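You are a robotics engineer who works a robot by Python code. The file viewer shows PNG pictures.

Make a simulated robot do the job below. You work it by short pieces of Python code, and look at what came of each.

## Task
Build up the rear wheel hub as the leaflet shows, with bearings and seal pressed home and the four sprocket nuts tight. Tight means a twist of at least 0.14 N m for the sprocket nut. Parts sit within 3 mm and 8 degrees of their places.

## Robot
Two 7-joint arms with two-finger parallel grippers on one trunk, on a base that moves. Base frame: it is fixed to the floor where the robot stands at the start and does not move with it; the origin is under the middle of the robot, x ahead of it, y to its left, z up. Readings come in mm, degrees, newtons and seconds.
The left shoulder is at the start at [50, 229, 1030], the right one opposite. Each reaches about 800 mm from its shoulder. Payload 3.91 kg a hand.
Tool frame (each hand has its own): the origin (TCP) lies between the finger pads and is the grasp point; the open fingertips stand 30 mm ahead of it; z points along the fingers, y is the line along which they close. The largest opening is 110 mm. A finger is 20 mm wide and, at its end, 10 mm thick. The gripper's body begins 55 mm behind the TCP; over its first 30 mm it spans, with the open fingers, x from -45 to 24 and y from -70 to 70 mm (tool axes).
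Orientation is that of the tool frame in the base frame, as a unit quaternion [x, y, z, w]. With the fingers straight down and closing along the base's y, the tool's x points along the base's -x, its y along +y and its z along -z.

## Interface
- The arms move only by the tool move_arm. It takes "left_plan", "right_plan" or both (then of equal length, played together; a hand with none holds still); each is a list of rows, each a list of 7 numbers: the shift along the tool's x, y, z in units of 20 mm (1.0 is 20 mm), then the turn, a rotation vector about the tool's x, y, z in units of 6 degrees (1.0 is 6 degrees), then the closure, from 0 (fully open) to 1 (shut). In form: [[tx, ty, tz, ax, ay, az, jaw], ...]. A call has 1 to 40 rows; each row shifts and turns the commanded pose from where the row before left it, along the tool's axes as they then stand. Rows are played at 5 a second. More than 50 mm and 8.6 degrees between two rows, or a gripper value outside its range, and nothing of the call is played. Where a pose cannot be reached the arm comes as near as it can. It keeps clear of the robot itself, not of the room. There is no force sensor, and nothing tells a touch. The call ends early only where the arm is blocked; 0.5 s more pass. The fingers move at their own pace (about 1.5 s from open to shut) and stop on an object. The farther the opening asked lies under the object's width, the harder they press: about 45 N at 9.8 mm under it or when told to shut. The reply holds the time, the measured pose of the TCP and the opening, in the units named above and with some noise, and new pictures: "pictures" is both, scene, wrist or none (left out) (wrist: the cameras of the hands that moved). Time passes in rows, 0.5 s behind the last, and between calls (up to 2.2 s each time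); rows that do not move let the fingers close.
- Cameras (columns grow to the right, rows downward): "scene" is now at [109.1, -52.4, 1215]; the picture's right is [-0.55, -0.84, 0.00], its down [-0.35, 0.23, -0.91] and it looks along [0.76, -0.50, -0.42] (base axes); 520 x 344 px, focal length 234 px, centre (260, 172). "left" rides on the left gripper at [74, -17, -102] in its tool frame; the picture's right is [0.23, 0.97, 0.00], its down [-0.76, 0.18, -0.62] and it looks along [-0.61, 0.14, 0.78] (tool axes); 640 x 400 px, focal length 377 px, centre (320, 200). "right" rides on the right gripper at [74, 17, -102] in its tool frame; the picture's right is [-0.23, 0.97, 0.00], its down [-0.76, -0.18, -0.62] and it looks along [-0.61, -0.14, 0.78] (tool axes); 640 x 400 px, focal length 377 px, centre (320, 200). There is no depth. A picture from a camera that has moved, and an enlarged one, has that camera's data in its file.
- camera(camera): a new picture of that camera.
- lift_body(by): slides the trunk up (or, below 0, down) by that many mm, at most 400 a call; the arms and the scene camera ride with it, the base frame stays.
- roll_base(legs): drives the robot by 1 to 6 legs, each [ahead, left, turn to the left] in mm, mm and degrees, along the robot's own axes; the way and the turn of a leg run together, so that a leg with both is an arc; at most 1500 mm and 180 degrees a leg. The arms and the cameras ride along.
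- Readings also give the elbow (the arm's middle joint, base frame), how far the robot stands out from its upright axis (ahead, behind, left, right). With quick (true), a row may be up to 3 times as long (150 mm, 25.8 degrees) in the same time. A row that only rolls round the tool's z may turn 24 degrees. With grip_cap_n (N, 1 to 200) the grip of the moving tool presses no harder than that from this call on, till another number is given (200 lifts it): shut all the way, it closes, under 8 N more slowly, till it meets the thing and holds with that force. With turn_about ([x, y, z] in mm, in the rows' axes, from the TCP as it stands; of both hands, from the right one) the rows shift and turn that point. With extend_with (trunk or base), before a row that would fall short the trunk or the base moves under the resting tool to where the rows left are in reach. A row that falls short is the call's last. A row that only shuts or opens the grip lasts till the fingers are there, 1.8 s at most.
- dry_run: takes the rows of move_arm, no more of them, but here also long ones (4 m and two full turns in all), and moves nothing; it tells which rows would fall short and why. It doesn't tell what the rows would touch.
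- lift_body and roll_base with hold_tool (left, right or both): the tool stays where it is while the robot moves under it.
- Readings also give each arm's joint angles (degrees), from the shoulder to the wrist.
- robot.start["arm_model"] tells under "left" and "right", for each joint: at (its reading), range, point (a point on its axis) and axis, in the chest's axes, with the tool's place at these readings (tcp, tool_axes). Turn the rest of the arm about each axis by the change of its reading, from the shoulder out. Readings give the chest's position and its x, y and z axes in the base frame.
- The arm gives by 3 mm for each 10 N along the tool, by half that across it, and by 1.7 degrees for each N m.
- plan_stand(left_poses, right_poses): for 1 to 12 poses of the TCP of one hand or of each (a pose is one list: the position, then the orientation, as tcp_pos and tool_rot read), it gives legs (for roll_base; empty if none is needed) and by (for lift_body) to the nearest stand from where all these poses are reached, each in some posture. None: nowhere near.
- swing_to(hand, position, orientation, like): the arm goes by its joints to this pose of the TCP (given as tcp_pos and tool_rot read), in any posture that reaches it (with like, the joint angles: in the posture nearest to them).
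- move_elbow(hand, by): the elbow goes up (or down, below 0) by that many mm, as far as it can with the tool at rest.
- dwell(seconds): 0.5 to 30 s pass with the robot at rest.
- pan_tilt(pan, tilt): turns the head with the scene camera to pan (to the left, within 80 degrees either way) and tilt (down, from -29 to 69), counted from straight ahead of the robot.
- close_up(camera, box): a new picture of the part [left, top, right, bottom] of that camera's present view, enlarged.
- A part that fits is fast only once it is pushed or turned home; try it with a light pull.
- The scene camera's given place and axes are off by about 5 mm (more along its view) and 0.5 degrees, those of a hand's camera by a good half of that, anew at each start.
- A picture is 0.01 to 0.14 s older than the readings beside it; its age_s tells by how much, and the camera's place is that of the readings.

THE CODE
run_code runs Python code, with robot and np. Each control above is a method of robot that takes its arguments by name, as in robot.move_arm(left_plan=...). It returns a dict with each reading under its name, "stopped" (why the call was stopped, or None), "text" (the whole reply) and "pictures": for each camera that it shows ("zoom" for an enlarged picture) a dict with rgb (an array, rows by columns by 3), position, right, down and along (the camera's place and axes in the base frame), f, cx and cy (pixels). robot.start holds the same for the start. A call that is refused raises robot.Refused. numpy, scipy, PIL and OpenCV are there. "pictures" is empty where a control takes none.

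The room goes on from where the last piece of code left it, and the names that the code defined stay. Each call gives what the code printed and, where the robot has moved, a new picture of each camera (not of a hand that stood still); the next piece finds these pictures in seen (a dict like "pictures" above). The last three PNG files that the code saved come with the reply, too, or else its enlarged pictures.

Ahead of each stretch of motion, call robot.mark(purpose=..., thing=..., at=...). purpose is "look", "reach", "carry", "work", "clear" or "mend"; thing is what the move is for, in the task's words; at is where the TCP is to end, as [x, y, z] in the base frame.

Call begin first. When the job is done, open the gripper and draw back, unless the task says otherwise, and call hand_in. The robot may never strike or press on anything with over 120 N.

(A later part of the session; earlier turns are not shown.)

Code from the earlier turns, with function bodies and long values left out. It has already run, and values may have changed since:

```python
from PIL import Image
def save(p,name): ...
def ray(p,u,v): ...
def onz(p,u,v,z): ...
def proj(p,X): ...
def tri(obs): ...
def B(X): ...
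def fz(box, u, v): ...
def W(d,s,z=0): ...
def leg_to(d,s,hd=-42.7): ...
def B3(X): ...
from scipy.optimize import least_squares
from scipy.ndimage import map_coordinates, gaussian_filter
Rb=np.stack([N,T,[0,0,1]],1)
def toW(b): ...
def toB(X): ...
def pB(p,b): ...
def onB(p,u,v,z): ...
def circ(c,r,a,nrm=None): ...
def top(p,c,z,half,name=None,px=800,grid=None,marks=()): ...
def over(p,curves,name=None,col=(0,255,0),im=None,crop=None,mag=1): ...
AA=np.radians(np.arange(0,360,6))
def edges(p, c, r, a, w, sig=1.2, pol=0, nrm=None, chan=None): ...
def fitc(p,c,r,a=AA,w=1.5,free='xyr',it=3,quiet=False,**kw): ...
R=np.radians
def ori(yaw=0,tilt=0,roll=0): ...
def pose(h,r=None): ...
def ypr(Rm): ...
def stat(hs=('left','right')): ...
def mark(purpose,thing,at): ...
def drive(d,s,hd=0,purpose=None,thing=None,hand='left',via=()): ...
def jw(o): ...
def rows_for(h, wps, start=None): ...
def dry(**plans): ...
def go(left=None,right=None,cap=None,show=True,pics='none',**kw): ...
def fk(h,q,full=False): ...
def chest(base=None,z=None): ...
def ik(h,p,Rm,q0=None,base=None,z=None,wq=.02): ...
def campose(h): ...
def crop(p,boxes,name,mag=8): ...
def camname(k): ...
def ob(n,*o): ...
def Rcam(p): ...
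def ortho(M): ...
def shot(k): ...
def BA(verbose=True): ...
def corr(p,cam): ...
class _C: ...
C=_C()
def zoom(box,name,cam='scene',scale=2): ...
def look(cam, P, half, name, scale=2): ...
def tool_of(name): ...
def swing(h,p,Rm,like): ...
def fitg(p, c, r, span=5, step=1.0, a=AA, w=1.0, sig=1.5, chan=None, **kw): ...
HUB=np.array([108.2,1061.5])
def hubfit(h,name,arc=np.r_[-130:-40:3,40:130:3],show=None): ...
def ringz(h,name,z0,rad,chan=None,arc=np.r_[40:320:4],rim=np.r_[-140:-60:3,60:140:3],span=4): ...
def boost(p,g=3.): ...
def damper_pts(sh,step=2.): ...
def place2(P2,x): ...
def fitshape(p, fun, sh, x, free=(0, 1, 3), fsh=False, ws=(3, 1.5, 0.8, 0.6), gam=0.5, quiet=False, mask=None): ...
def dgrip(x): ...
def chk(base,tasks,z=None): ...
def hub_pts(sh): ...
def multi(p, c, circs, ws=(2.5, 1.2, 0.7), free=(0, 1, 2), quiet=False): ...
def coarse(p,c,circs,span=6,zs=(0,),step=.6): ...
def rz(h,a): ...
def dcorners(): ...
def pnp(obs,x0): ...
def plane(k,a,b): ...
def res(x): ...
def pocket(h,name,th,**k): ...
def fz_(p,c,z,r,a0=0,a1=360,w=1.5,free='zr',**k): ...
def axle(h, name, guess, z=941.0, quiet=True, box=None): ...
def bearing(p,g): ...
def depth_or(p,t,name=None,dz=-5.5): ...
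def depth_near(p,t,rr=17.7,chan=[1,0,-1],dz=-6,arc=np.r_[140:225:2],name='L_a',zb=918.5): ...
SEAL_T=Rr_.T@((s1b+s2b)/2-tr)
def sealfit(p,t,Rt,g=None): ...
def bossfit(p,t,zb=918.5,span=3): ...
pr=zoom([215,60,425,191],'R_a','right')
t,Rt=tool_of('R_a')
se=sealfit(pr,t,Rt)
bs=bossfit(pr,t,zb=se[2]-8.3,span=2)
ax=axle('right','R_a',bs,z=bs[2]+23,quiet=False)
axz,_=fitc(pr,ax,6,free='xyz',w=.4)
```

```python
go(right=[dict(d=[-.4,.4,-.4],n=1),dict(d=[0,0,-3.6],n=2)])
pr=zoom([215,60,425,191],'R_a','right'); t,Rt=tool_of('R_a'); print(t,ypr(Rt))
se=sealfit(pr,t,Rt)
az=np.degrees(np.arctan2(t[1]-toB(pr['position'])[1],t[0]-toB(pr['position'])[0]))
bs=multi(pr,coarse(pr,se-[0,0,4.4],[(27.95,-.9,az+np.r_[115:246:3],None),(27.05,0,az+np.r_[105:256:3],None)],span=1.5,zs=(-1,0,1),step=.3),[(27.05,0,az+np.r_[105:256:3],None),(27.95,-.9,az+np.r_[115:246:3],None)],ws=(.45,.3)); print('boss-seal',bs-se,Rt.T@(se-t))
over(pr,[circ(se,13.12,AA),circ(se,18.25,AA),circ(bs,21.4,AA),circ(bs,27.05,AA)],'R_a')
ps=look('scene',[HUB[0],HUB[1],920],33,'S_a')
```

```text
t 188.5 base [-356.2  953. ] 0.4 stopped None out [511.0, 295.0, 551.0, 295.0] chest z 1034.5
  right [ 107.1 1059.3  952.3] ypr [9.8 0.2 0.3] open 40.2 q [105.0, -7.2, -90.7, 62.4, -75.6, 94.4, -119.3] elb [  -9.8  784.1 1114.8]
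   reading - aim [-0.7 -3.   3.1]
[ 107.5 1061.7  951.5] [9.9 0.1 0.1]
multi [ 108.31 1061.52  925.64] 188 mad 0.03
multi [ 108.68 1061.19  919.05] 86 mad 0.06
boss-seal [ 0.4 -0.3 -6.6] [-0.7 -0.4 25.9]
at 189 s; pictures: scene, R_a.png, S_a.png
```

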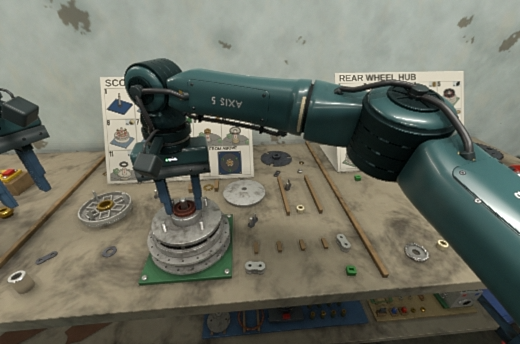

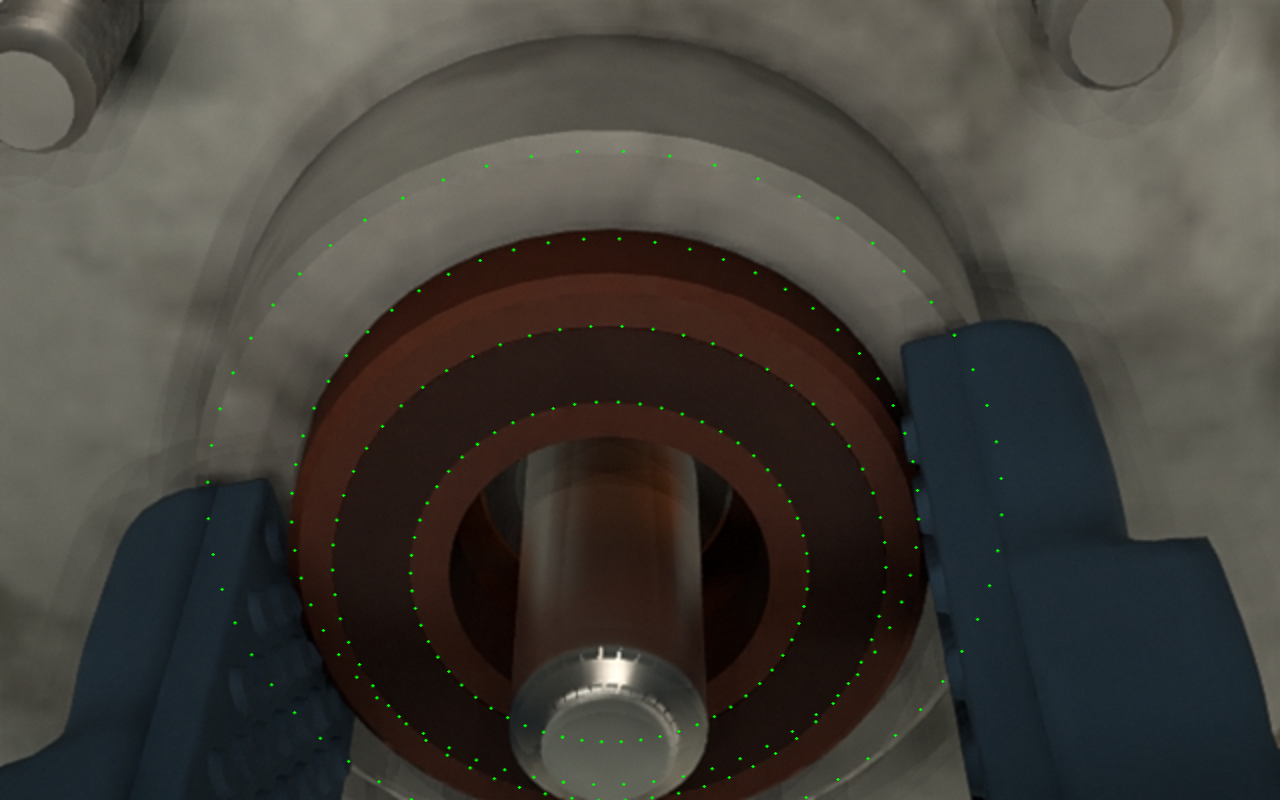

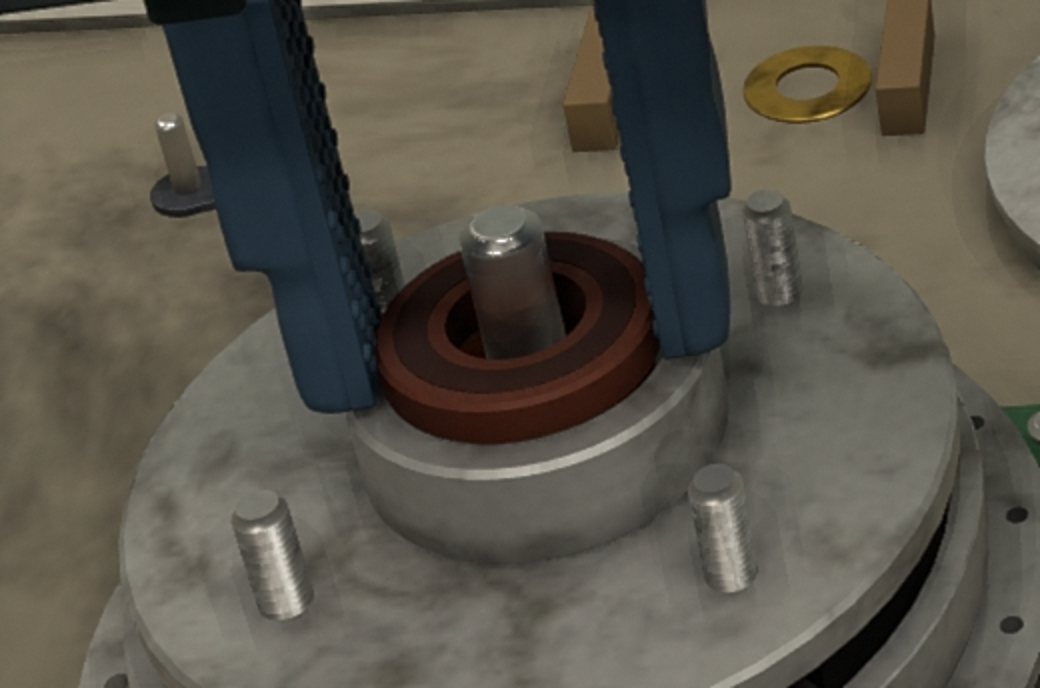

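```python
def sealboss(dz):
    global pr,t,Rt,se,bs
    pr=zoom([215,60,425,191],'R_a','right'); t,Rt=tool_of('R_a'); print(t,ypr(Rt))
    se=sealfit(pr,t,Rt)
    az=np.degrees(np.arctan2(t[1]-toB(pr['position'])[1],t[0]-toB(pr['position'])[0]))
    cs=[(27.05,0,az+np.r_[105:256:3],None),(27.95,-.9,az+np.r_[115:246:3],None)]
    bs=multi(pr,coarse(pr,se-[0,0,dz],cs,span=1.5,zs=(-2,-1,0,1,2),step=.3),cs,ws=(.45,.3)); print('boss-seal',bs-se,Rt.T@(se-t))
    over(pr,[circ(se,13.12,AA),circ(se,18.25,AA),circ(bs,21.4,AA),circ(bs,27.05,AA)],'R_a')
go(right=[dict(d=[0,0,2.8],n=1),dict(d=[.85,-.25,0],n=1)])
sealboss(7.5)
```

```text
t 189.0 base [-356.2  953. ] 0.4 stopped None out [512.0, 295.0, 551.0, 295.0] chest z 1034.2
  right [ 107.1 1059.5  952.3] ypr [ 9.8 -0.   0. ] open 40.2 q [105.0, -7.2, -90.7, 62.4, -75.5, 94.5, -119.3] elb [  -7.5  786.6 1112.7]
   reading - aim [-1.6 -2.6  0.3]
[ 107.6 1061.8  951.6] [9.9 0.1 0. ]
multi [ 108.58 1061.52  925.45] 188 mad 0.04
multi [ 108.69 1061.2   919.28] 85 mad 0.06
boss-seal [ 0.1 -0.3 -6.2] [-0.9 -0.5 26.1]
at 189 s; pictures: scene, R_a.png
```

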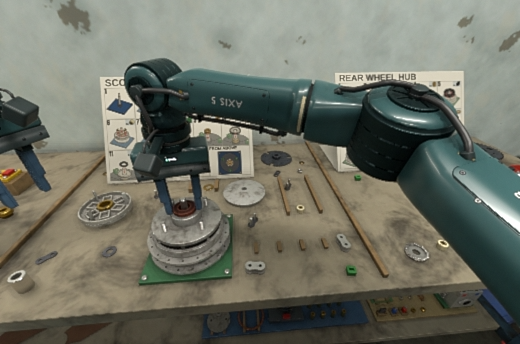

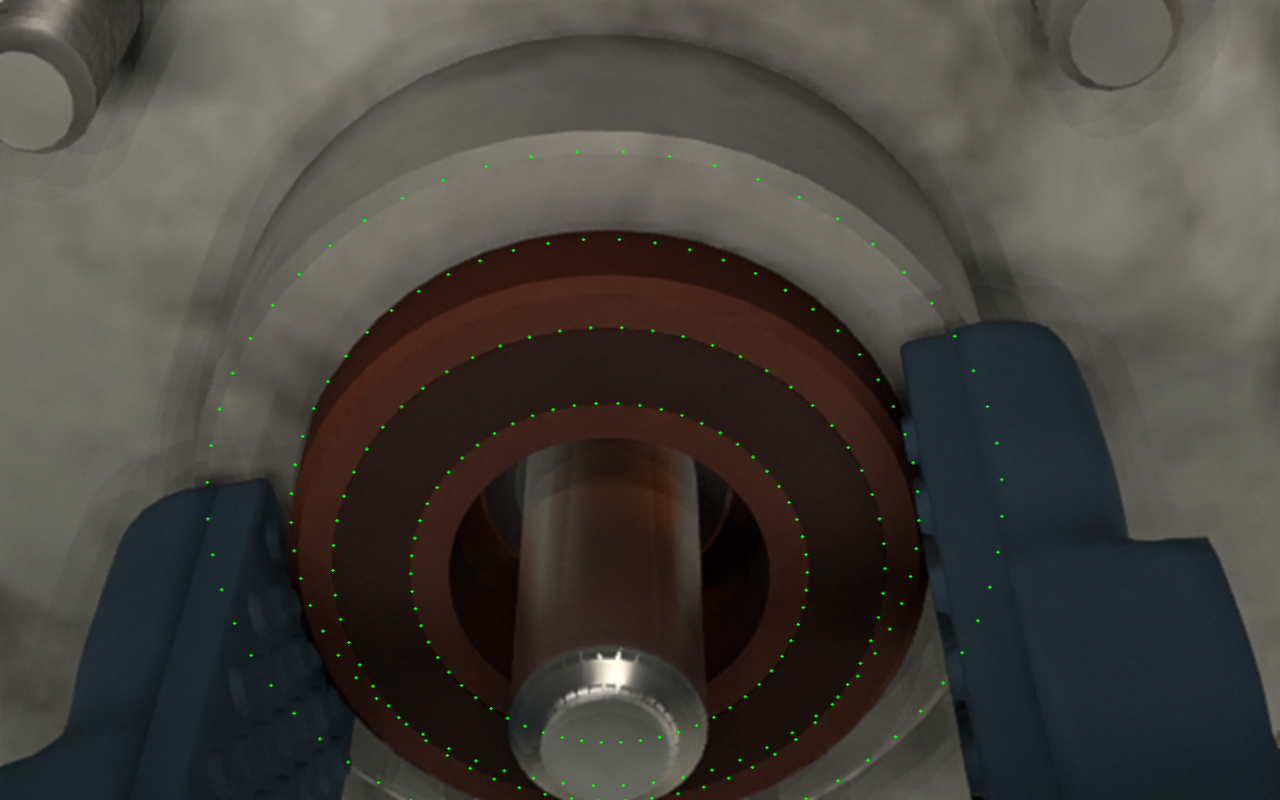

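```python
go(right=[dict(d=[0,0,1.8],n=1)])
sealboss(8.3)
def tiltfit(p,c,rs,arc):
    oo=toB(p['position']); E=[]
    for rr in rs:
        uv,st=edges(p,c,rr,R(arc),.5); E.append((rr,np.array([ray(p,*q)[1] for q in uv[st>.3*np.median(st)]])@Rb))
    def res(x):
        n=np.array([x[3],x[4],1.]); out=[]
        for rr,dd in E:
            P=oo+dd*(((x[:3]-oo)@n)/(dd@n))[:,None]; out.append(np.linalg.norm(P-x[:3],axis=1)-rr)
        return np.concatenate(out)
    s=least_squares(res,np.r_[c,0,0],loss='cauchy',f_scale=.05); print('tilt fit',np.round(s.x[:3],2),'normal deg',np.degrees(s.x[3:]).round(2),'mad %.3f'%np.median(abs(s.fun))); return s.x
x=tiltfit(pr,se,(13.12,18.25),np.r_[35:325:3])
p0=C['R_seal2']; x0=tiltfit(p0,np.array([307.1,349,825.65]),(13.12,18.25),np.r_[0:360:3])
```

```text
t 189.5 base [-356.2  953. ] 0.4 stopped None out [513.0, 295.0, 551.0, 295.0] chest z 1034.3
  right [ 107.4 1061.2  954. ] ypr [ 9.8 -0.   0. ] open 40.2 q [105.1, -7.3, -90.7, 62.0, -75.5, 94.6, -119.6] elb [ -10.3  785.8 1113.7]
   reading - aim [-1.2 -0.9  0.2]
[ 109.8 1061.7  953. ] [ 9.9 -0.1 -0. ]
multi [ 110.79 1061.39  926.86] 188 mad 0.04
multi [ 110.22 1061.33  920.44] 82 mad 0.06
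boss-seal [-0.6 -0.1 -6.4] [-0.9 -0.5 26.1]
tilt fit [ 110.5 1061.4  927.3] normal deg [1.1 0. ] mad 0.023
tilt fit [307.1 349.  825.8] normal deg [ 0.1 -0.1] mad 0.025
at 190 s; pictures: scene, R_a.png
```

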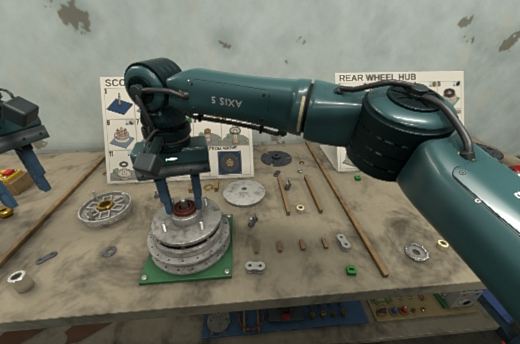

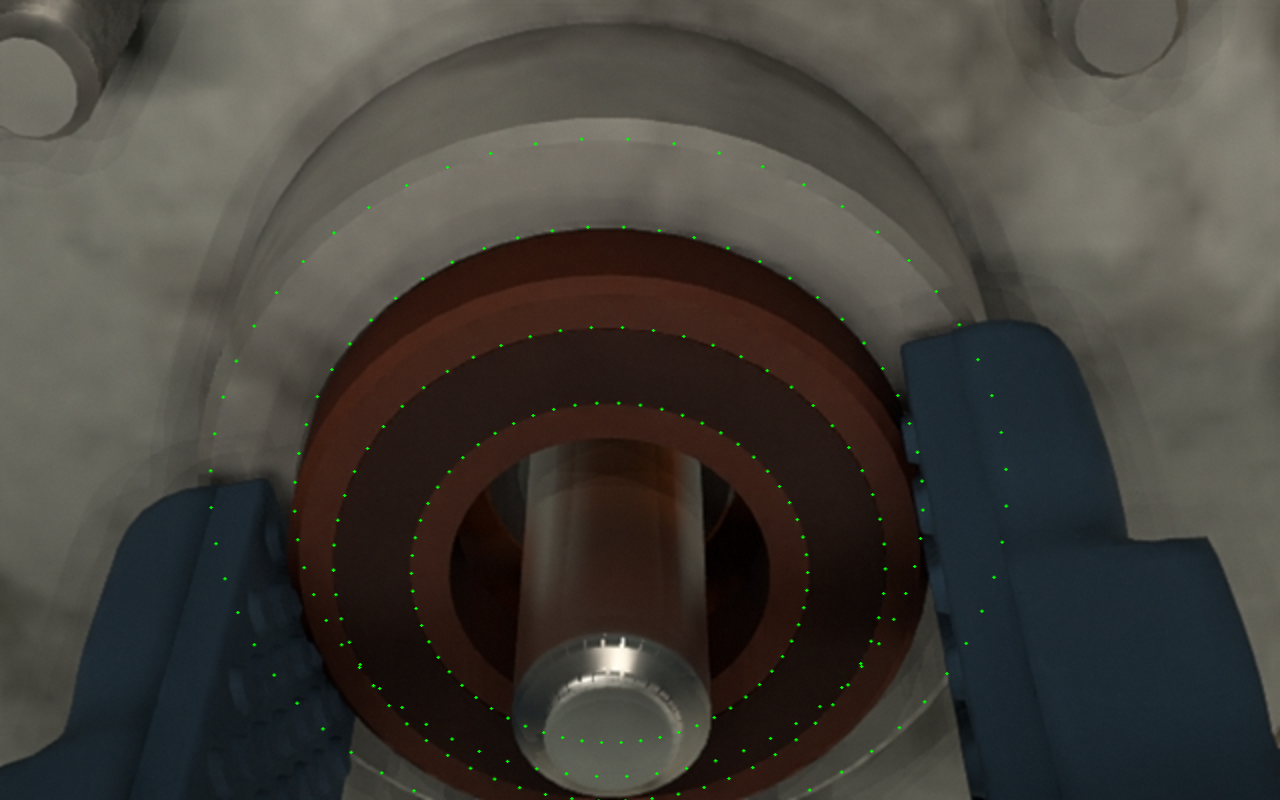

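```python
def carfit(p,g,rot=.4,studs=(1,2),bore=None,bossarc=np.r_[105:256:3],quiet=False,rs=46.,hs=2.,ws=(1.,.5,.35),free=(0,1,2,3),zs=(-1.5,0,1.5),span=2):
    # pose (d,s,z of boss top, rotation) of the carrier from its stud tops and boss edge
    oo=toB(p['position']); az=np.degrees(np.arctan2(g[1]-oo[1],g[0]-oo[0])); x=np.r_[g,rot].astype(float); free=list(free)
    def cs(x):
        out=[(x[:3]+[rs*np.cos(R(45+90*k+x[3])),rs*np.sin(R(45+90*k+x[3])),hs],3.,np.r_[0:360:8]) for k in studs]
        if bossarc is not None: out.append((x[:3],27.05,az+bossarc))
        if bore is not None: out.append((x[:3],21.4,az+bore))
        return out
    img=np.asarray(p['rgb']).astype(float); ppm=np.linalg.norm(pB(p,x[:3]+[0,1,0])-pB(p,x[:3])); sm=gaussian_filter(img.sum(-1),max(1,ppm*.25))
    gg=np.arange(-span,span+.01,.3); D=np.array([[a,b,z] for a in gg for b in gg for z in zs]); sc=np.zeros(len(D))
    for c,rr,arc in cs(x):
        u1=pB(p,D[:,None]+circ(c,rr-.4,R(arc)));u2=pB(p,D[:,None]+circ(c,rr+.4,R(arc)))
        sc+=np.sqrt(abs(map_coordinates(sm,[u1[...,1],u1[...,0]],order=1,mode='nearest')-map_coordinates(sm,[u2[...,1],u2[...,0]],order=1,mode='nearest'))).mean(1)
    x[:3]+=D[sc.argmax()]
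    for w in ws:
        E=[]
        for c,rr,arc in cs(x):
            uv,st=edges(p,c,rr,R(arc),min(w,.6))
            E.append(np.array([ray(p,*q)[1] for q in uv[st>.3*np.median(st)]])@Rb if len(uv)>3 else None)
        def res(y):
            xx=x.copy();xx[free]=y
            return np.concatenate([np.linalg.norm((oo+dd*((c[2]-oo[2])/dd[:,2])[:,None])[:,:2]-c[:2],axis=1)-rr for (c,rr,_),dd in zip(cs(xx),E) if dd is not None])
        s=least_squares(res,x[free],loss='cauchy',f_scale=w/6); x[free]=s.x
    if not quiet: print('carrier',np.round(x,2),len(s.fun),'mad %.3f'%np.median(abs(s.fun)))
    return x,[circ(c,rr,R(arc)) for c,rr,arc in cs(x)]
pr=zoom([190,30,450,192],'R_a','right'); t,Rt=tool_of('R_a'); print(t)
se=sealfit(pr,t,Rt); xs=tiltfit(pr,se,(13.12,18.25),np.r_[35:325:3])
x,cv=carfit(pr,se-[0,0,8]); print('boss - seal',x[:3]-xs[:3])
ax=axle('right','R_a',x[:3],z=x[2]+23,quiet=False); print('axle-boss',ax-x[:3])
over(pr,cv+[circ(x[:3],21.4,AA),circ(ax,6,AA)],'R_a')
```

```text
[ 109.8 1061.7  953. ]
multi [ 110.81 1061.39  926.79] 188 mad 0.04
tilt fit [ 110.5 1061.4  927.3] normal deg [1.1 0. ] mad 0.022
carrier [ 110.1 1061.3  919.9    0.2] 120 mad 0.060
boss - seal [-0.4 -0.1 -7.4]
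circle [ 110.59 1061.65  942.86] dia 12.00 n 60 mad 0.05
axle-boss [ 0.5  0.4 23. ]
at 190 s; pictures: R_a.png
```

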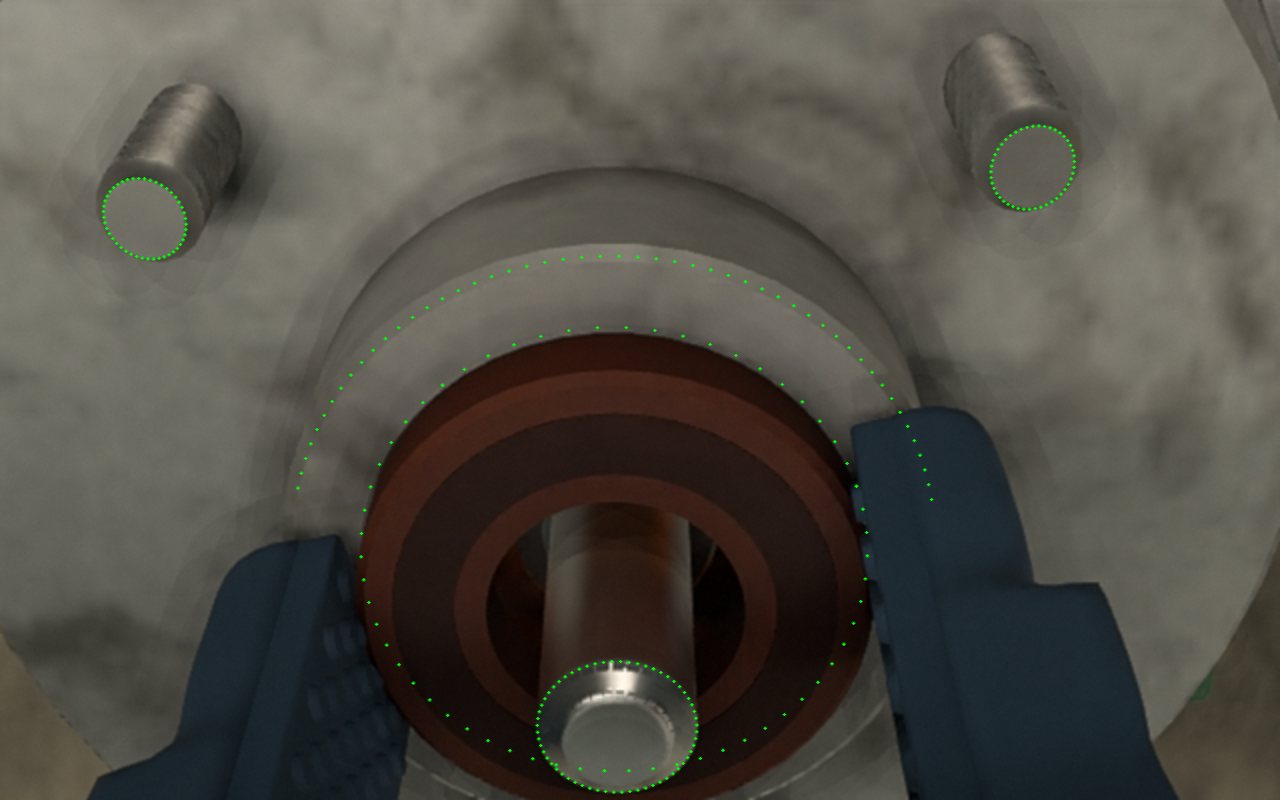

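```python
def calcar(p,g,rot,studs):
    bore,_=fitc(p,g,21.4,free='xyz',w=.6,quiet=True); oo=toB(p['position']); E=[]
    for k in studs:
        an=R(45+rot+90*k); c=bore+[46.2*np.cos(an),46.2*np.sin(an),1.2]
        cc,rr=fitg(p,c,3,span=1.5,step=.4,free='xyr',w=.6,quiet=True); E.append((k,(cc-oo)))
    def res(y):
        return np.concatenate([(oo+d*((bore[2]+y[1]-oo[2])/d[2]))[:2]-bore[:2]-y[0]*np.array([np.cos(R(45+y[2]+90*k)),np.sin(R(45+y[2]+90*k))]) for k,d in E])
    s=least_squares(res,[46,1,rot]); print('rs,hs,rot',s.x.round(2),s.fun.round(2))
calcar(C['L_car'],[180.3,582,861],6.1,(0,1,2,3))
calcar(C['L_hold'],[99.4,686.6,1012.5],101.3,(0,1,2))
x,cv=carfit(pr,se-[0,0,8],rs=46.3,hs=1.0); print('boss - seal',x[:3]-xs[:3])
over(pr,cv+[circ(x[:3],21.4,AA)],'R_a')
```

```text
rs,hs,rot [46.4  0.9  6. ] [-0.  -0.1 -0.1  0.2  0.1 -0.1 -0.  -0. ]
rs,hs,rot [ 46.2   1.1 101.2] [ 0.  0.  0. -0.  0.  0.]
carrier [ 110.6 1061.2  919.9    0.2] 125 mad 0.045
boss - seal [ 0.1 -0.2 -7.4]
at 190 s; pictures: R_a.png
```

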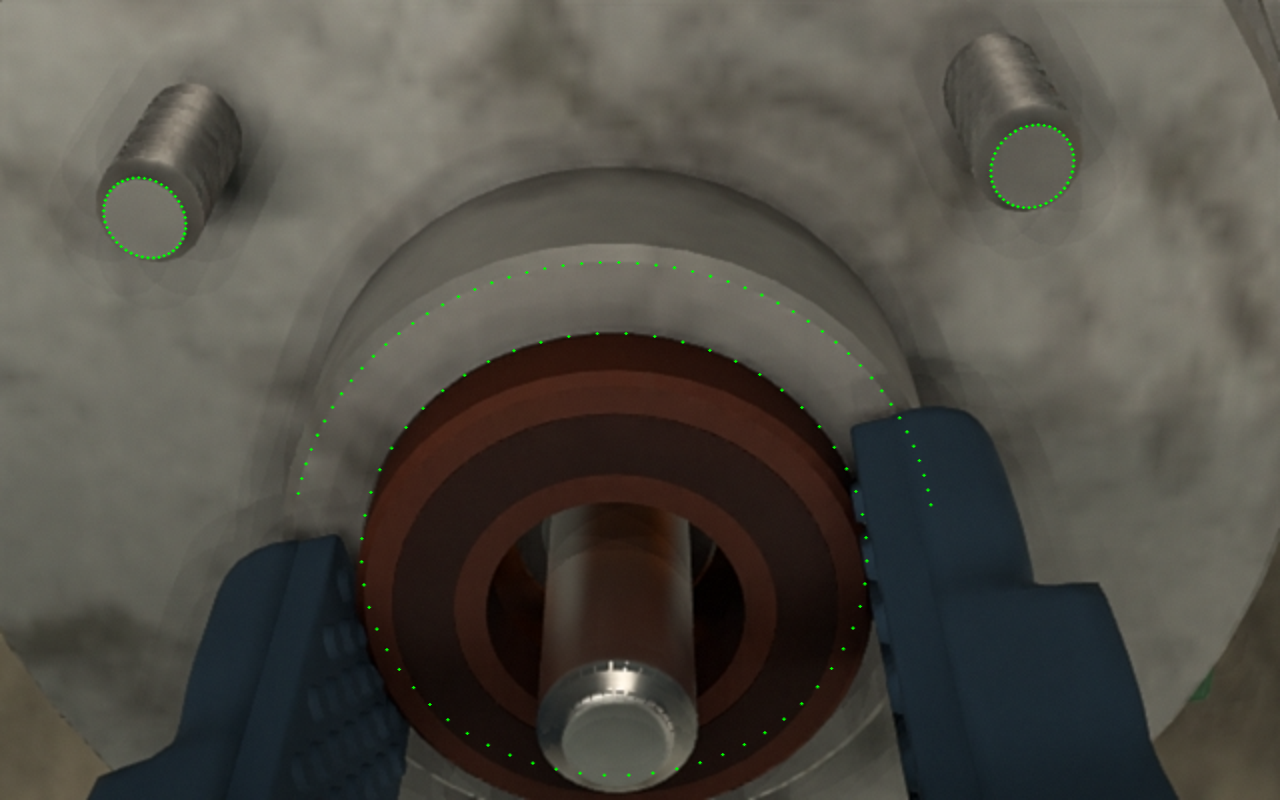

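```python
def sealboss(dz):
    global pr,t,Rt,se,xs,x
    pr=zoom([190,30,450,192],'R_a','right'); t,Rt=tool_of('R_a'); print(t,ypr(Rt))
    se=sealfit(pr,t,Rt); xs=tiltfit(pr,se,(13.12,18.25),np.r_[35:325:3])
    x,cv=carfit(pr,se-[0,0,dz],rot=.2,rs=46.3,hs=1.,zs=(-3,-1.5,0,1.5,3)); print('boss - seal',x[:3]-xs[:3],'boss-tool',x[:3]-t)
    over(pr,cv+[circ(x[:3],21.4,AA)],'R_a')
go(right=[dict(d=[.65,-.2,-.5],n=1),dict(d=[0,0,-3],n=2)])
sealboss(5)
```

```text
t 190.5 base [-356.2  953. ] 0.4 stopped None out [513.0, 295.0, 551.0, 295.0] chest z 1034.3
  right [ 107.7 1061.2  950.9] ypr [ 9.9 -0.1  0.2] open 40.2 q [104.9, -7.3, -90.8, 62.2, -75.7, 94.4, -119.5] elb [ -12.3  785.5 1113.7]
   reading - aim [-1.6 -0.7  0.6]
[ 107.5 1060.8  950.3] [10.  -0.  -0.1]
multi [ 108.48 1060.55  924.19] 188 mad 0.05
tilt fit [ 108.2 1060.6  924.6] normal deg [1.1 0.1] mad 0.025
carrier [ 107.9 1060.4  918.7    0.3] 128 mad 0.042
boss - seal [-0.3 -0.2 -5.9] boss-tool [  0.4  -0.4 -31.6]
at 191 s; pictures: scene, R_a.png
```

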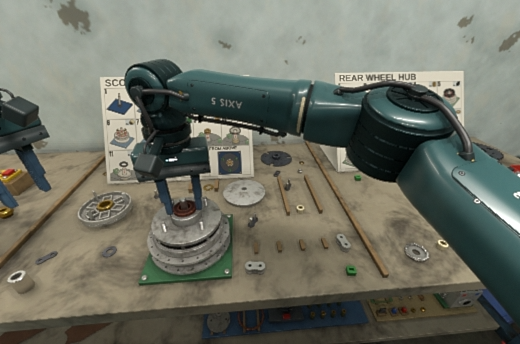

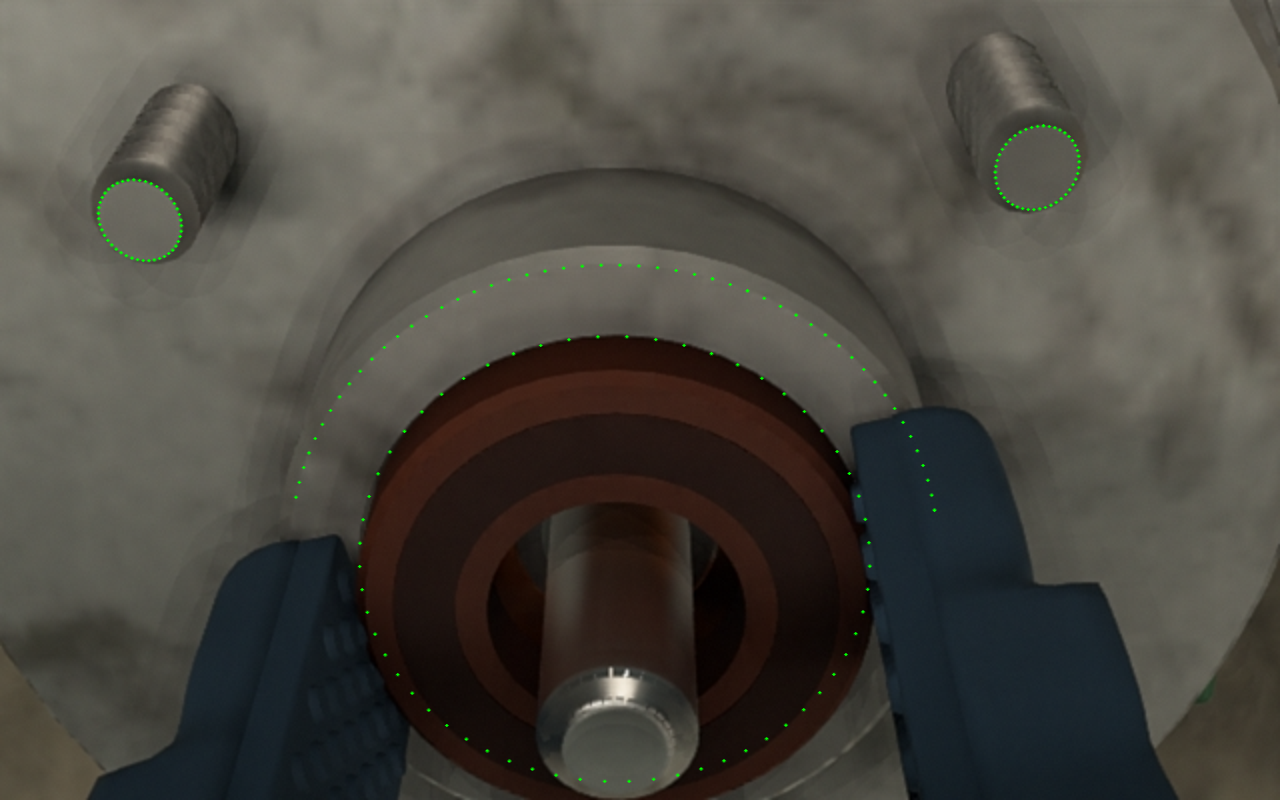

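```python
p0=C['R_seal2']; ci,ri=fitc(p0,[307.1,349,825.7],10.45,free='r',a=R(np.r_[-70:70:4]),w=.6); cbm,_=fitc(p0,ci-[0,0,7],ri,a=R(np.r_[-60:60:4]),free='z',w=1.2); print('thick',ci[2]-cbm[2])
for a0 in (-103,77):
    co,ro=fitc(p0,ci-[0,0,3],21,a=R(np.r_[a0-8:a0+9:2]),free='r',w=.7,chan=[1,-1,0])
co,ro=fitc(p0,cbm,21.2,a=R(np.r_[140:200:3]),free='r',w=.8,chan=[1,-1,0])
pz=zoom([262,85,368,151],'R_b','right'); b=boost(pz,3.); Image.fromarray(np.asarray(b['rgb'] if isinstance(b,dict) else b).astype(np.uint8)).save('R_b.png')
ps=look('scene',[HUB[0],HUB[1],920],22,'S_a'); b=boost(ps,2.); Image.fromarray(np.asarray(b['rgb'] if isinstance(b,dict) else b).astype(np.uint8)).save('S_a.png')
```

```text
circle [307.1 349.  825.7] dia 21.07 n 35 mad 0.02
circle [307.1  349.   817.72] dia 21.07 n 30 mad 0.03
thick 7.9826583386375205
circle [307.1 349.  822.7] dia 42.99 n 9 mad 0.06
circle [307.1 349.  822.7] dia 42.96 n 9 mad 0.13
circle [307.1  349.   817.72] dia 41.86 n 20 mad 0.06
at 191 s; pictures: R_b.png, S_a.png
```

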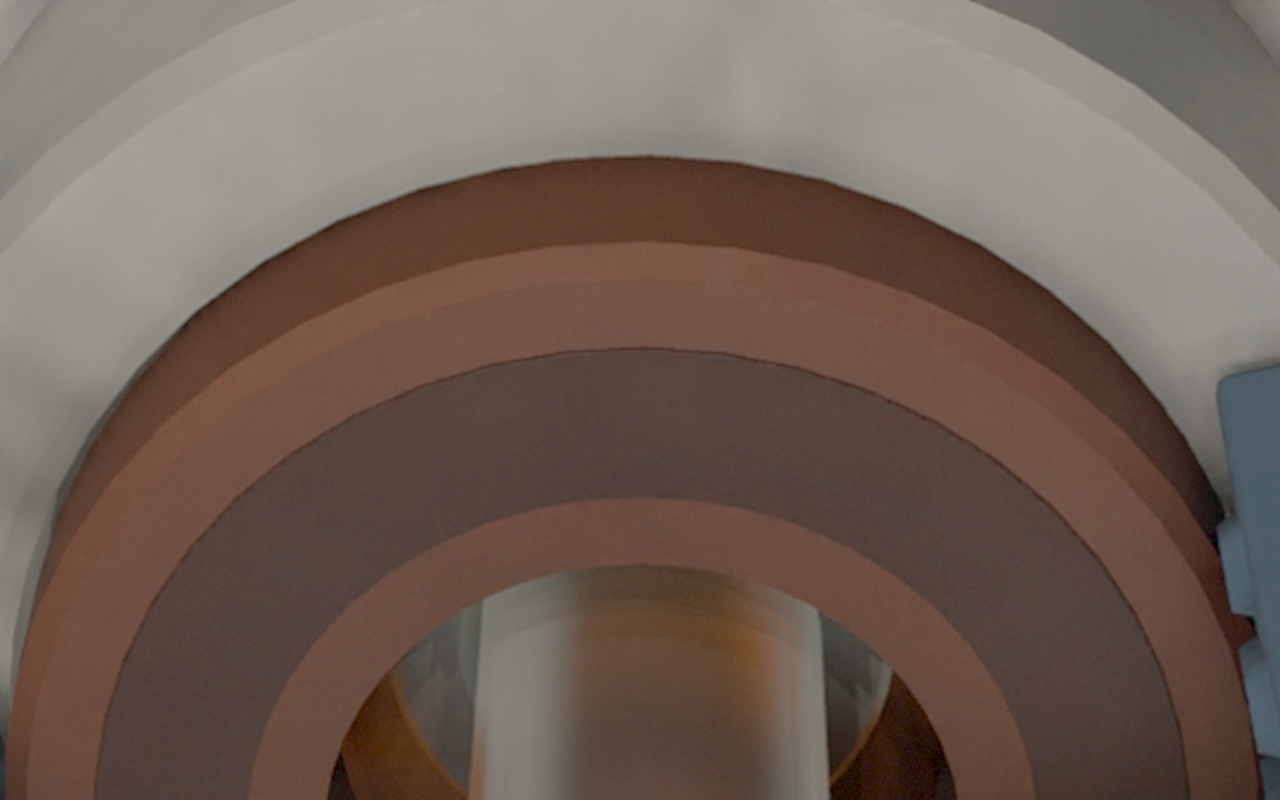

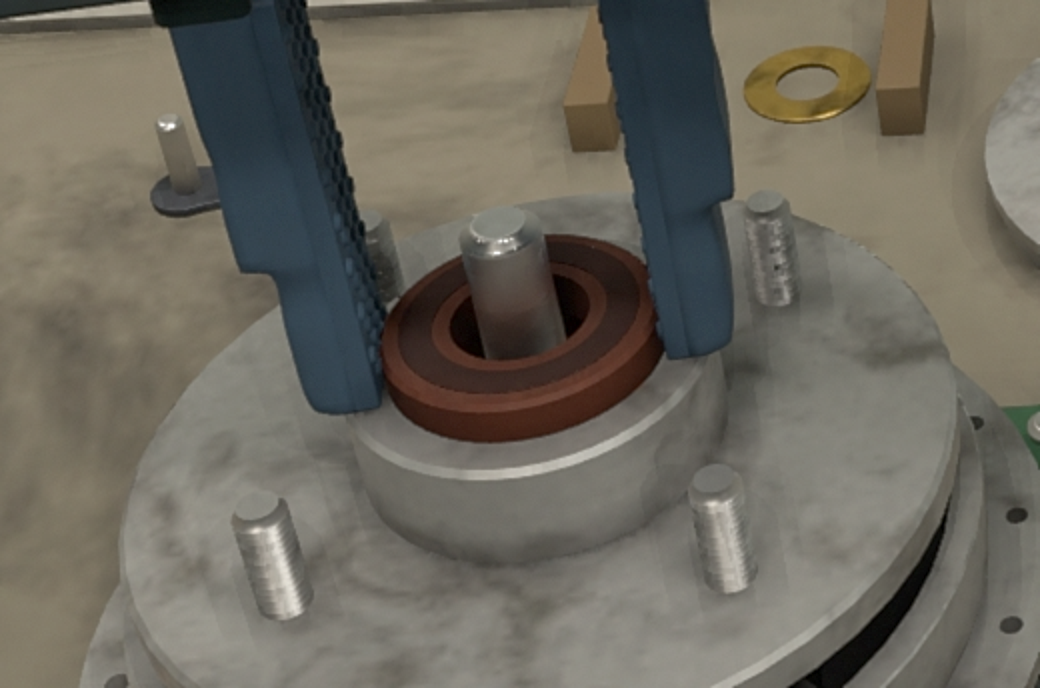

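```python
go(right=[dict(d=[0,.35,-2.5],n=2)])
sealboss(5)
ps=look('scene',[HUB[0],HUB[1],920],22,'S_a'); b=boost(ps,2.); Image.fromarray(np.asarray(b['rgb'] if isinstance(b,dict) else b).astype(np.uint8)).save('S_a.png')
```

```text
t 191.0 base [-356.2  953. ] 0.4 stopped None out [512.0, 295.0, 551.0, 295.0] chest z 1034.4
  right [ 107.7 1061.1  950.9] ypr [9.9 0.1 0. ] open 40.7 q [104.9, -7.3, -90.8, 62.2, -75.7, 94.4, -119.5] elb [ -12.3  785.5 1113.7]
   reading - aim [-1.6 -1.1  3.1]
[ 107.4 1060.8  950.3] [ 9.9  0.  -0.2]
multi [ 108.39 1060.49  924.23] 188 mad 0.04
tilt fit [ 108.1 1060.5  924.6] normal deg [1.1 0.2] mad 0.025
carrier [ 107.9 1060.4  919.1    0.3] 124 mad 0.038
boss - seal [-0.2 -0.1 -5.5] boss-tool [  0.5  -0.4 -31.2]
at 191 s; pictures: scene, R_a.png, S_a.png
```

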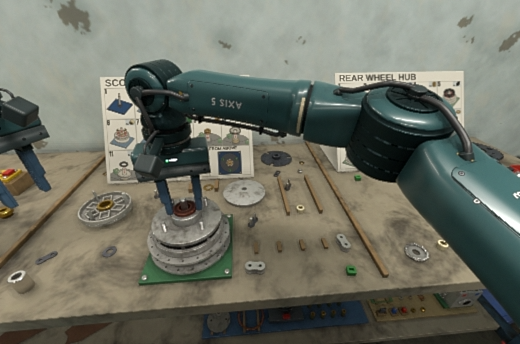

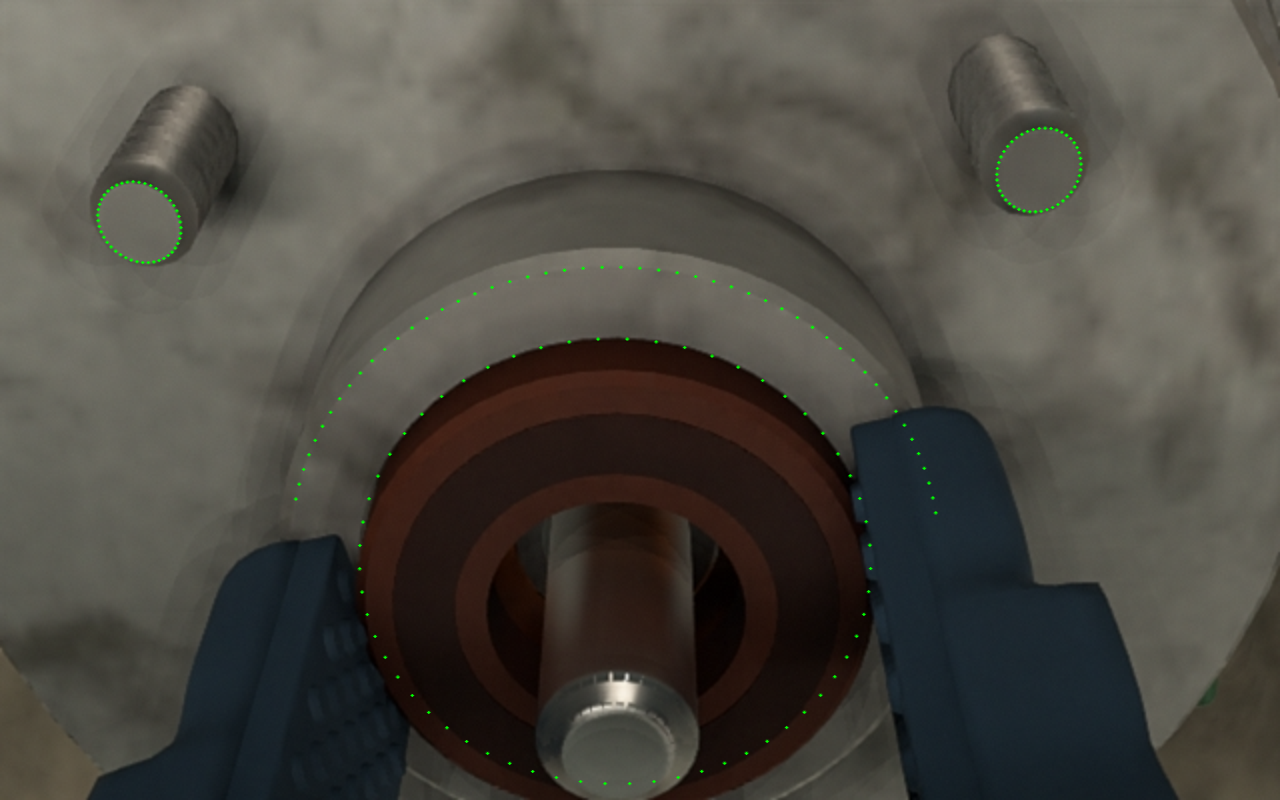

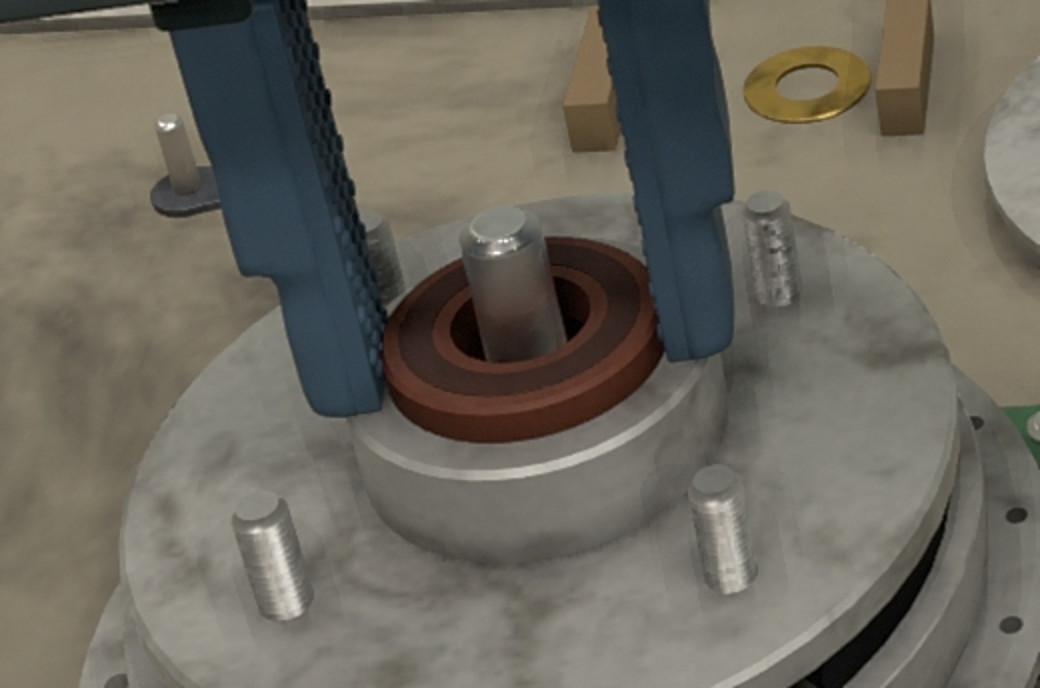

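```python
mark('work','seal',[HUB[0],HUB[1],950])
go(right=[dict(d=[0,0,3],n=1),dict(o=48,n=2),dict(d=[.5,-.4,10],n=1)])
pr=zoom([190,30,450,192],'R_a','right'); t,Rt=tool_of('R_a'); print(t,ypr(Rt))
x,cv=carfit(pr,[t[0],t[1],t[2]-41],rot=.2,rs=46.3,hs=1.,zs=(-3,-1.5,0,1.5,3))
arc=np.r_[35:325:3]; c=coarse(pr,x[:3]+[0,0,2.5],[(13.12,0,arc,None),(18.25,0,arc,None)],span=.6,zs=np.arange(-3,4.1,.5),step=.3)
xs=tiltfit(pr,c,(13.12,18.25),arc); print('seal-boss',xs[:3]-x[:3],'boss-tool',x[:3]-t)
over(pr,cv+[circ(x[:3],21.4,AA),circ(xs[:3],18.25,AA)],'R_a')
```

```text
t 192.4 base [-356.2  953. ] 0.4 stopped None out [514.0, 295.0, 551.0, 295.0] chest z 1034.3
  right [ 108.  1061.8  961.2] ypr [ 9.9 -0.   0.1] open 47.4 q [105.7, -7.9, -90.2, 60.7, -75.2, 95.5, -120.2] elb [ -13.1  790.  1118.7]
   reading - aim [-1.8 -0.   0.4]
[ 108.6 1062.3  960.2] [ 9.9 -0.1 -0.1]
carrier [ 108.1 1061.2  919.     0.2] 124 mad 0.045
tilt fit [ 108.9 1061.2  920.5] normal deg [0.2 0. ] mad 0.028
seal-boss [0.8 0.  1.5] boss-tool [ -0.5  -1.1 -41.2]
at 192 s; pictures: scene, right, R_a.png
```

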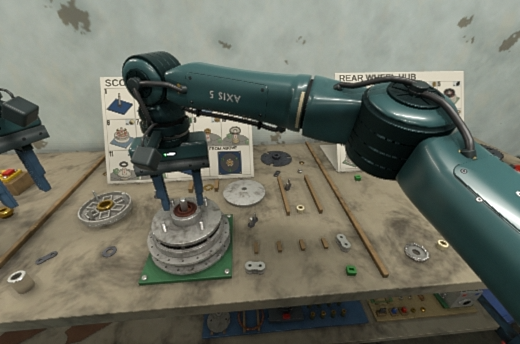

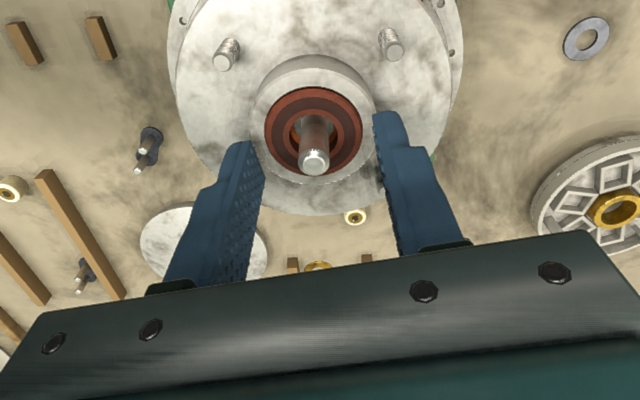

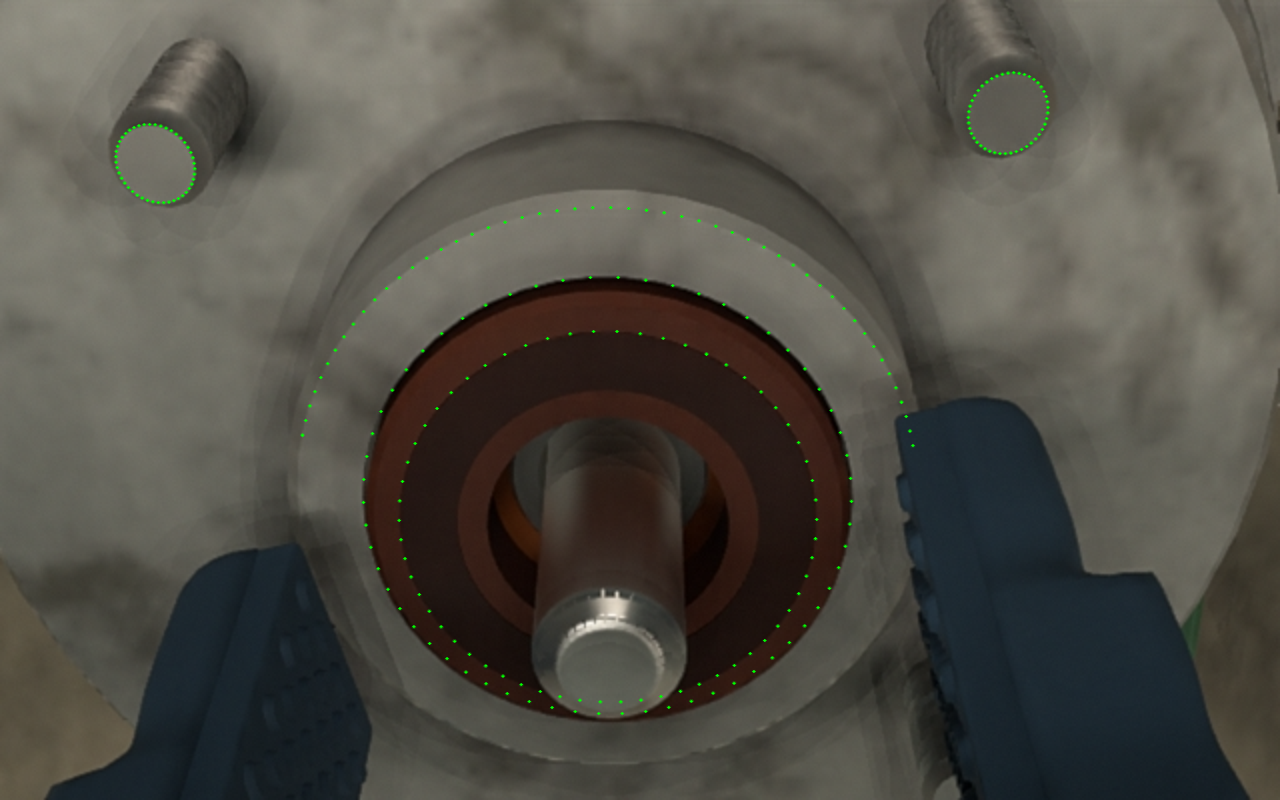

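```python
go(right=[dict(d=[-.5,-1.1,-2],o=16,n=3),dict(n=1),dict(d=[0,0,-22.5],n=7),dict(n=2)])
def seal_state(zguess):
    global pr,t,Rt,x
    pr=zoom([190,30,450,192],'R_a','right'); t,Rt=tool_of('R_a'); print(t,ypr(Rt))
    x,cv=carfit(pr,[t[0],t[1],t[2]-zguess],rot=.2,rs=46.3,hs=1.,zs=(-3,-1.5,0,1.5,3))
    arc=np.r_[145:210:2]; best=[]
    c=coarse(pr,x[:3]+[0,0,1],[(13.12,0,arc,None),(18.25,0,arc,None)],span=.01,zs=np.arange(-3,4.1,.25),step=.3)
    c=multi(pr,c,[(13.12,0,arc,None),(18.25,0,arc,None)],ws=(.5,.3),free=(2,)); print('seal above boss (centred)',c[2]-x[2],'boss-tool',x[:3]-t)
    over(pr,cv+[circ(x[:3],21.4,AA),circ(c,18.25,AA)],'R_a')
seal_state(31.5)
```

```text
t 196.0 base [-356.2  953. ] 0.4 stopped None out [513.0, 295.0, 551.0, 295.0] chest z 1034.2
  right [ 108.3 1060.4  952.2] ypr [9.9 0.4 0.2] open 16.2 q [104.7, -7.2, -90.6, 62.0, -76.1, 94.3, -119.8] elb [ -10.3  783.1 1110.6]
   reading - aim [-1.  -0.3 15.9]
[ 109.3 1061.4  952.3] [10.   0.4 -0. ]
carrier [ 108.7 1061.5  919.9    0.3] 133 mad 0.045
multi [ 108.73 1061.45  921.54] 66 mad 0.02
seal above boss (centred) 1.6628503754861867 boss-tool [ -0.5   0.1 -32.4]
at 196 s; pictures: scene, right, R_a.png
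```

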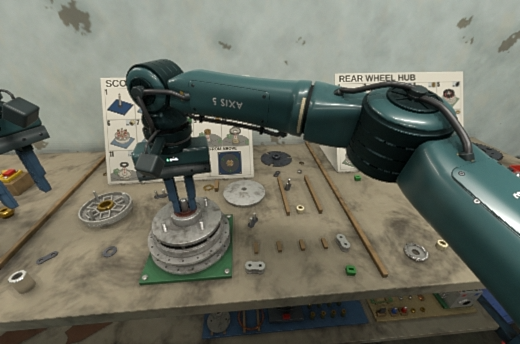

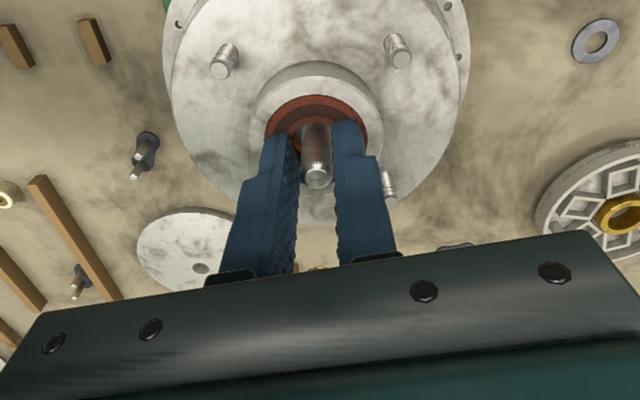

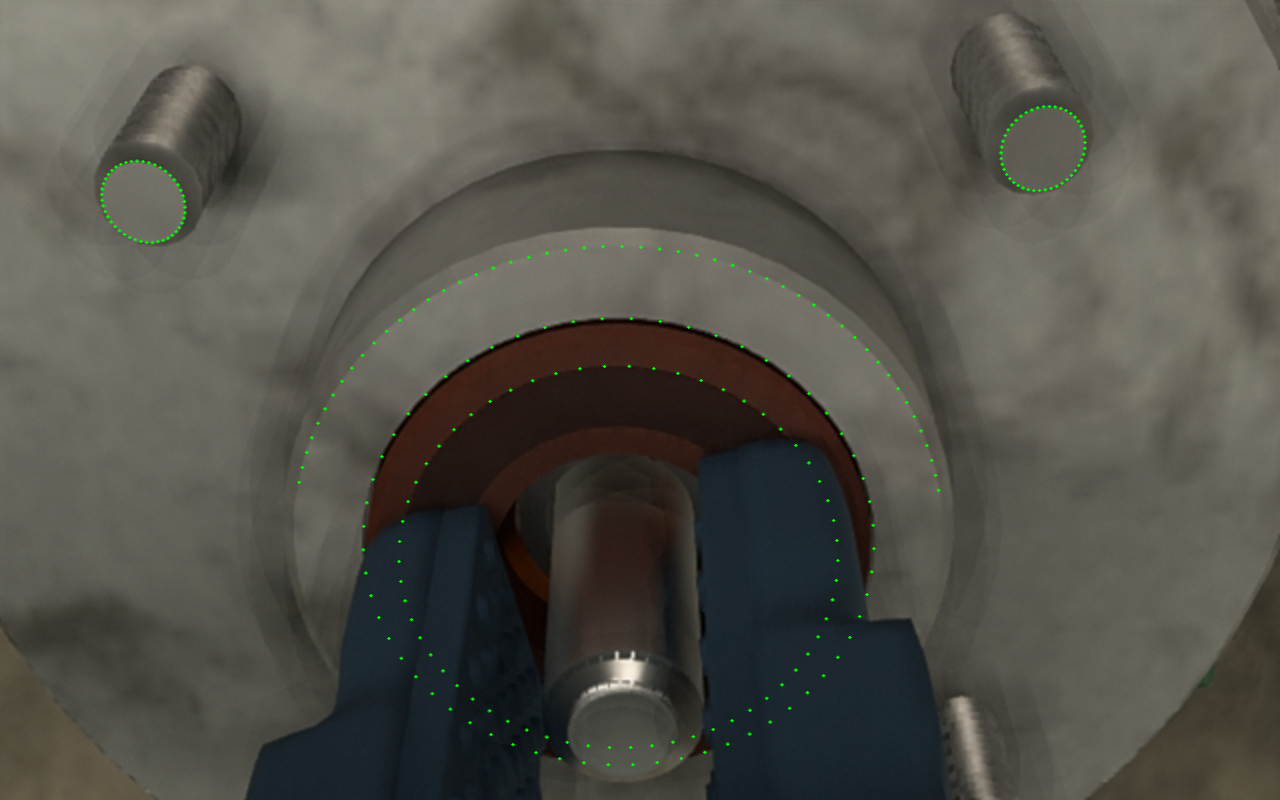

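```python
go(right=[dict(d=[0,0,-5],n=2),dict(n=1)])
seal_state(32)
```

```text
t 196.7 base [-356.2  953. ] 0.4 stopped None out [513.0, 295.0, 551.0, 295.0] chest z 1034.5
  right [ 108.3 1060.2  952.2] ypr [9.9 0.7 0.2] open 16.2 q [104.7, -7.2, -90.7, 62.0, -76.2, 94.2, -119.8] elb [ -10.3  783.1 1110.6]
   reading - aim [-1.  -0.5 20.9]
[ 109.8 1060.7  952.6] [ 9.8  0.6 -0. ]
carrier [ 109.3 1060.9  920.1    0.1] 130 mad 0.043
multi [ 109.32 1060.9   921.78] 66 mad 0.02
seal above boss (centred) 1.6875763599649645 boss-tool [ -0.5   0.2 -32.5]
at 197 s; pictures: scene, R_a.png
```

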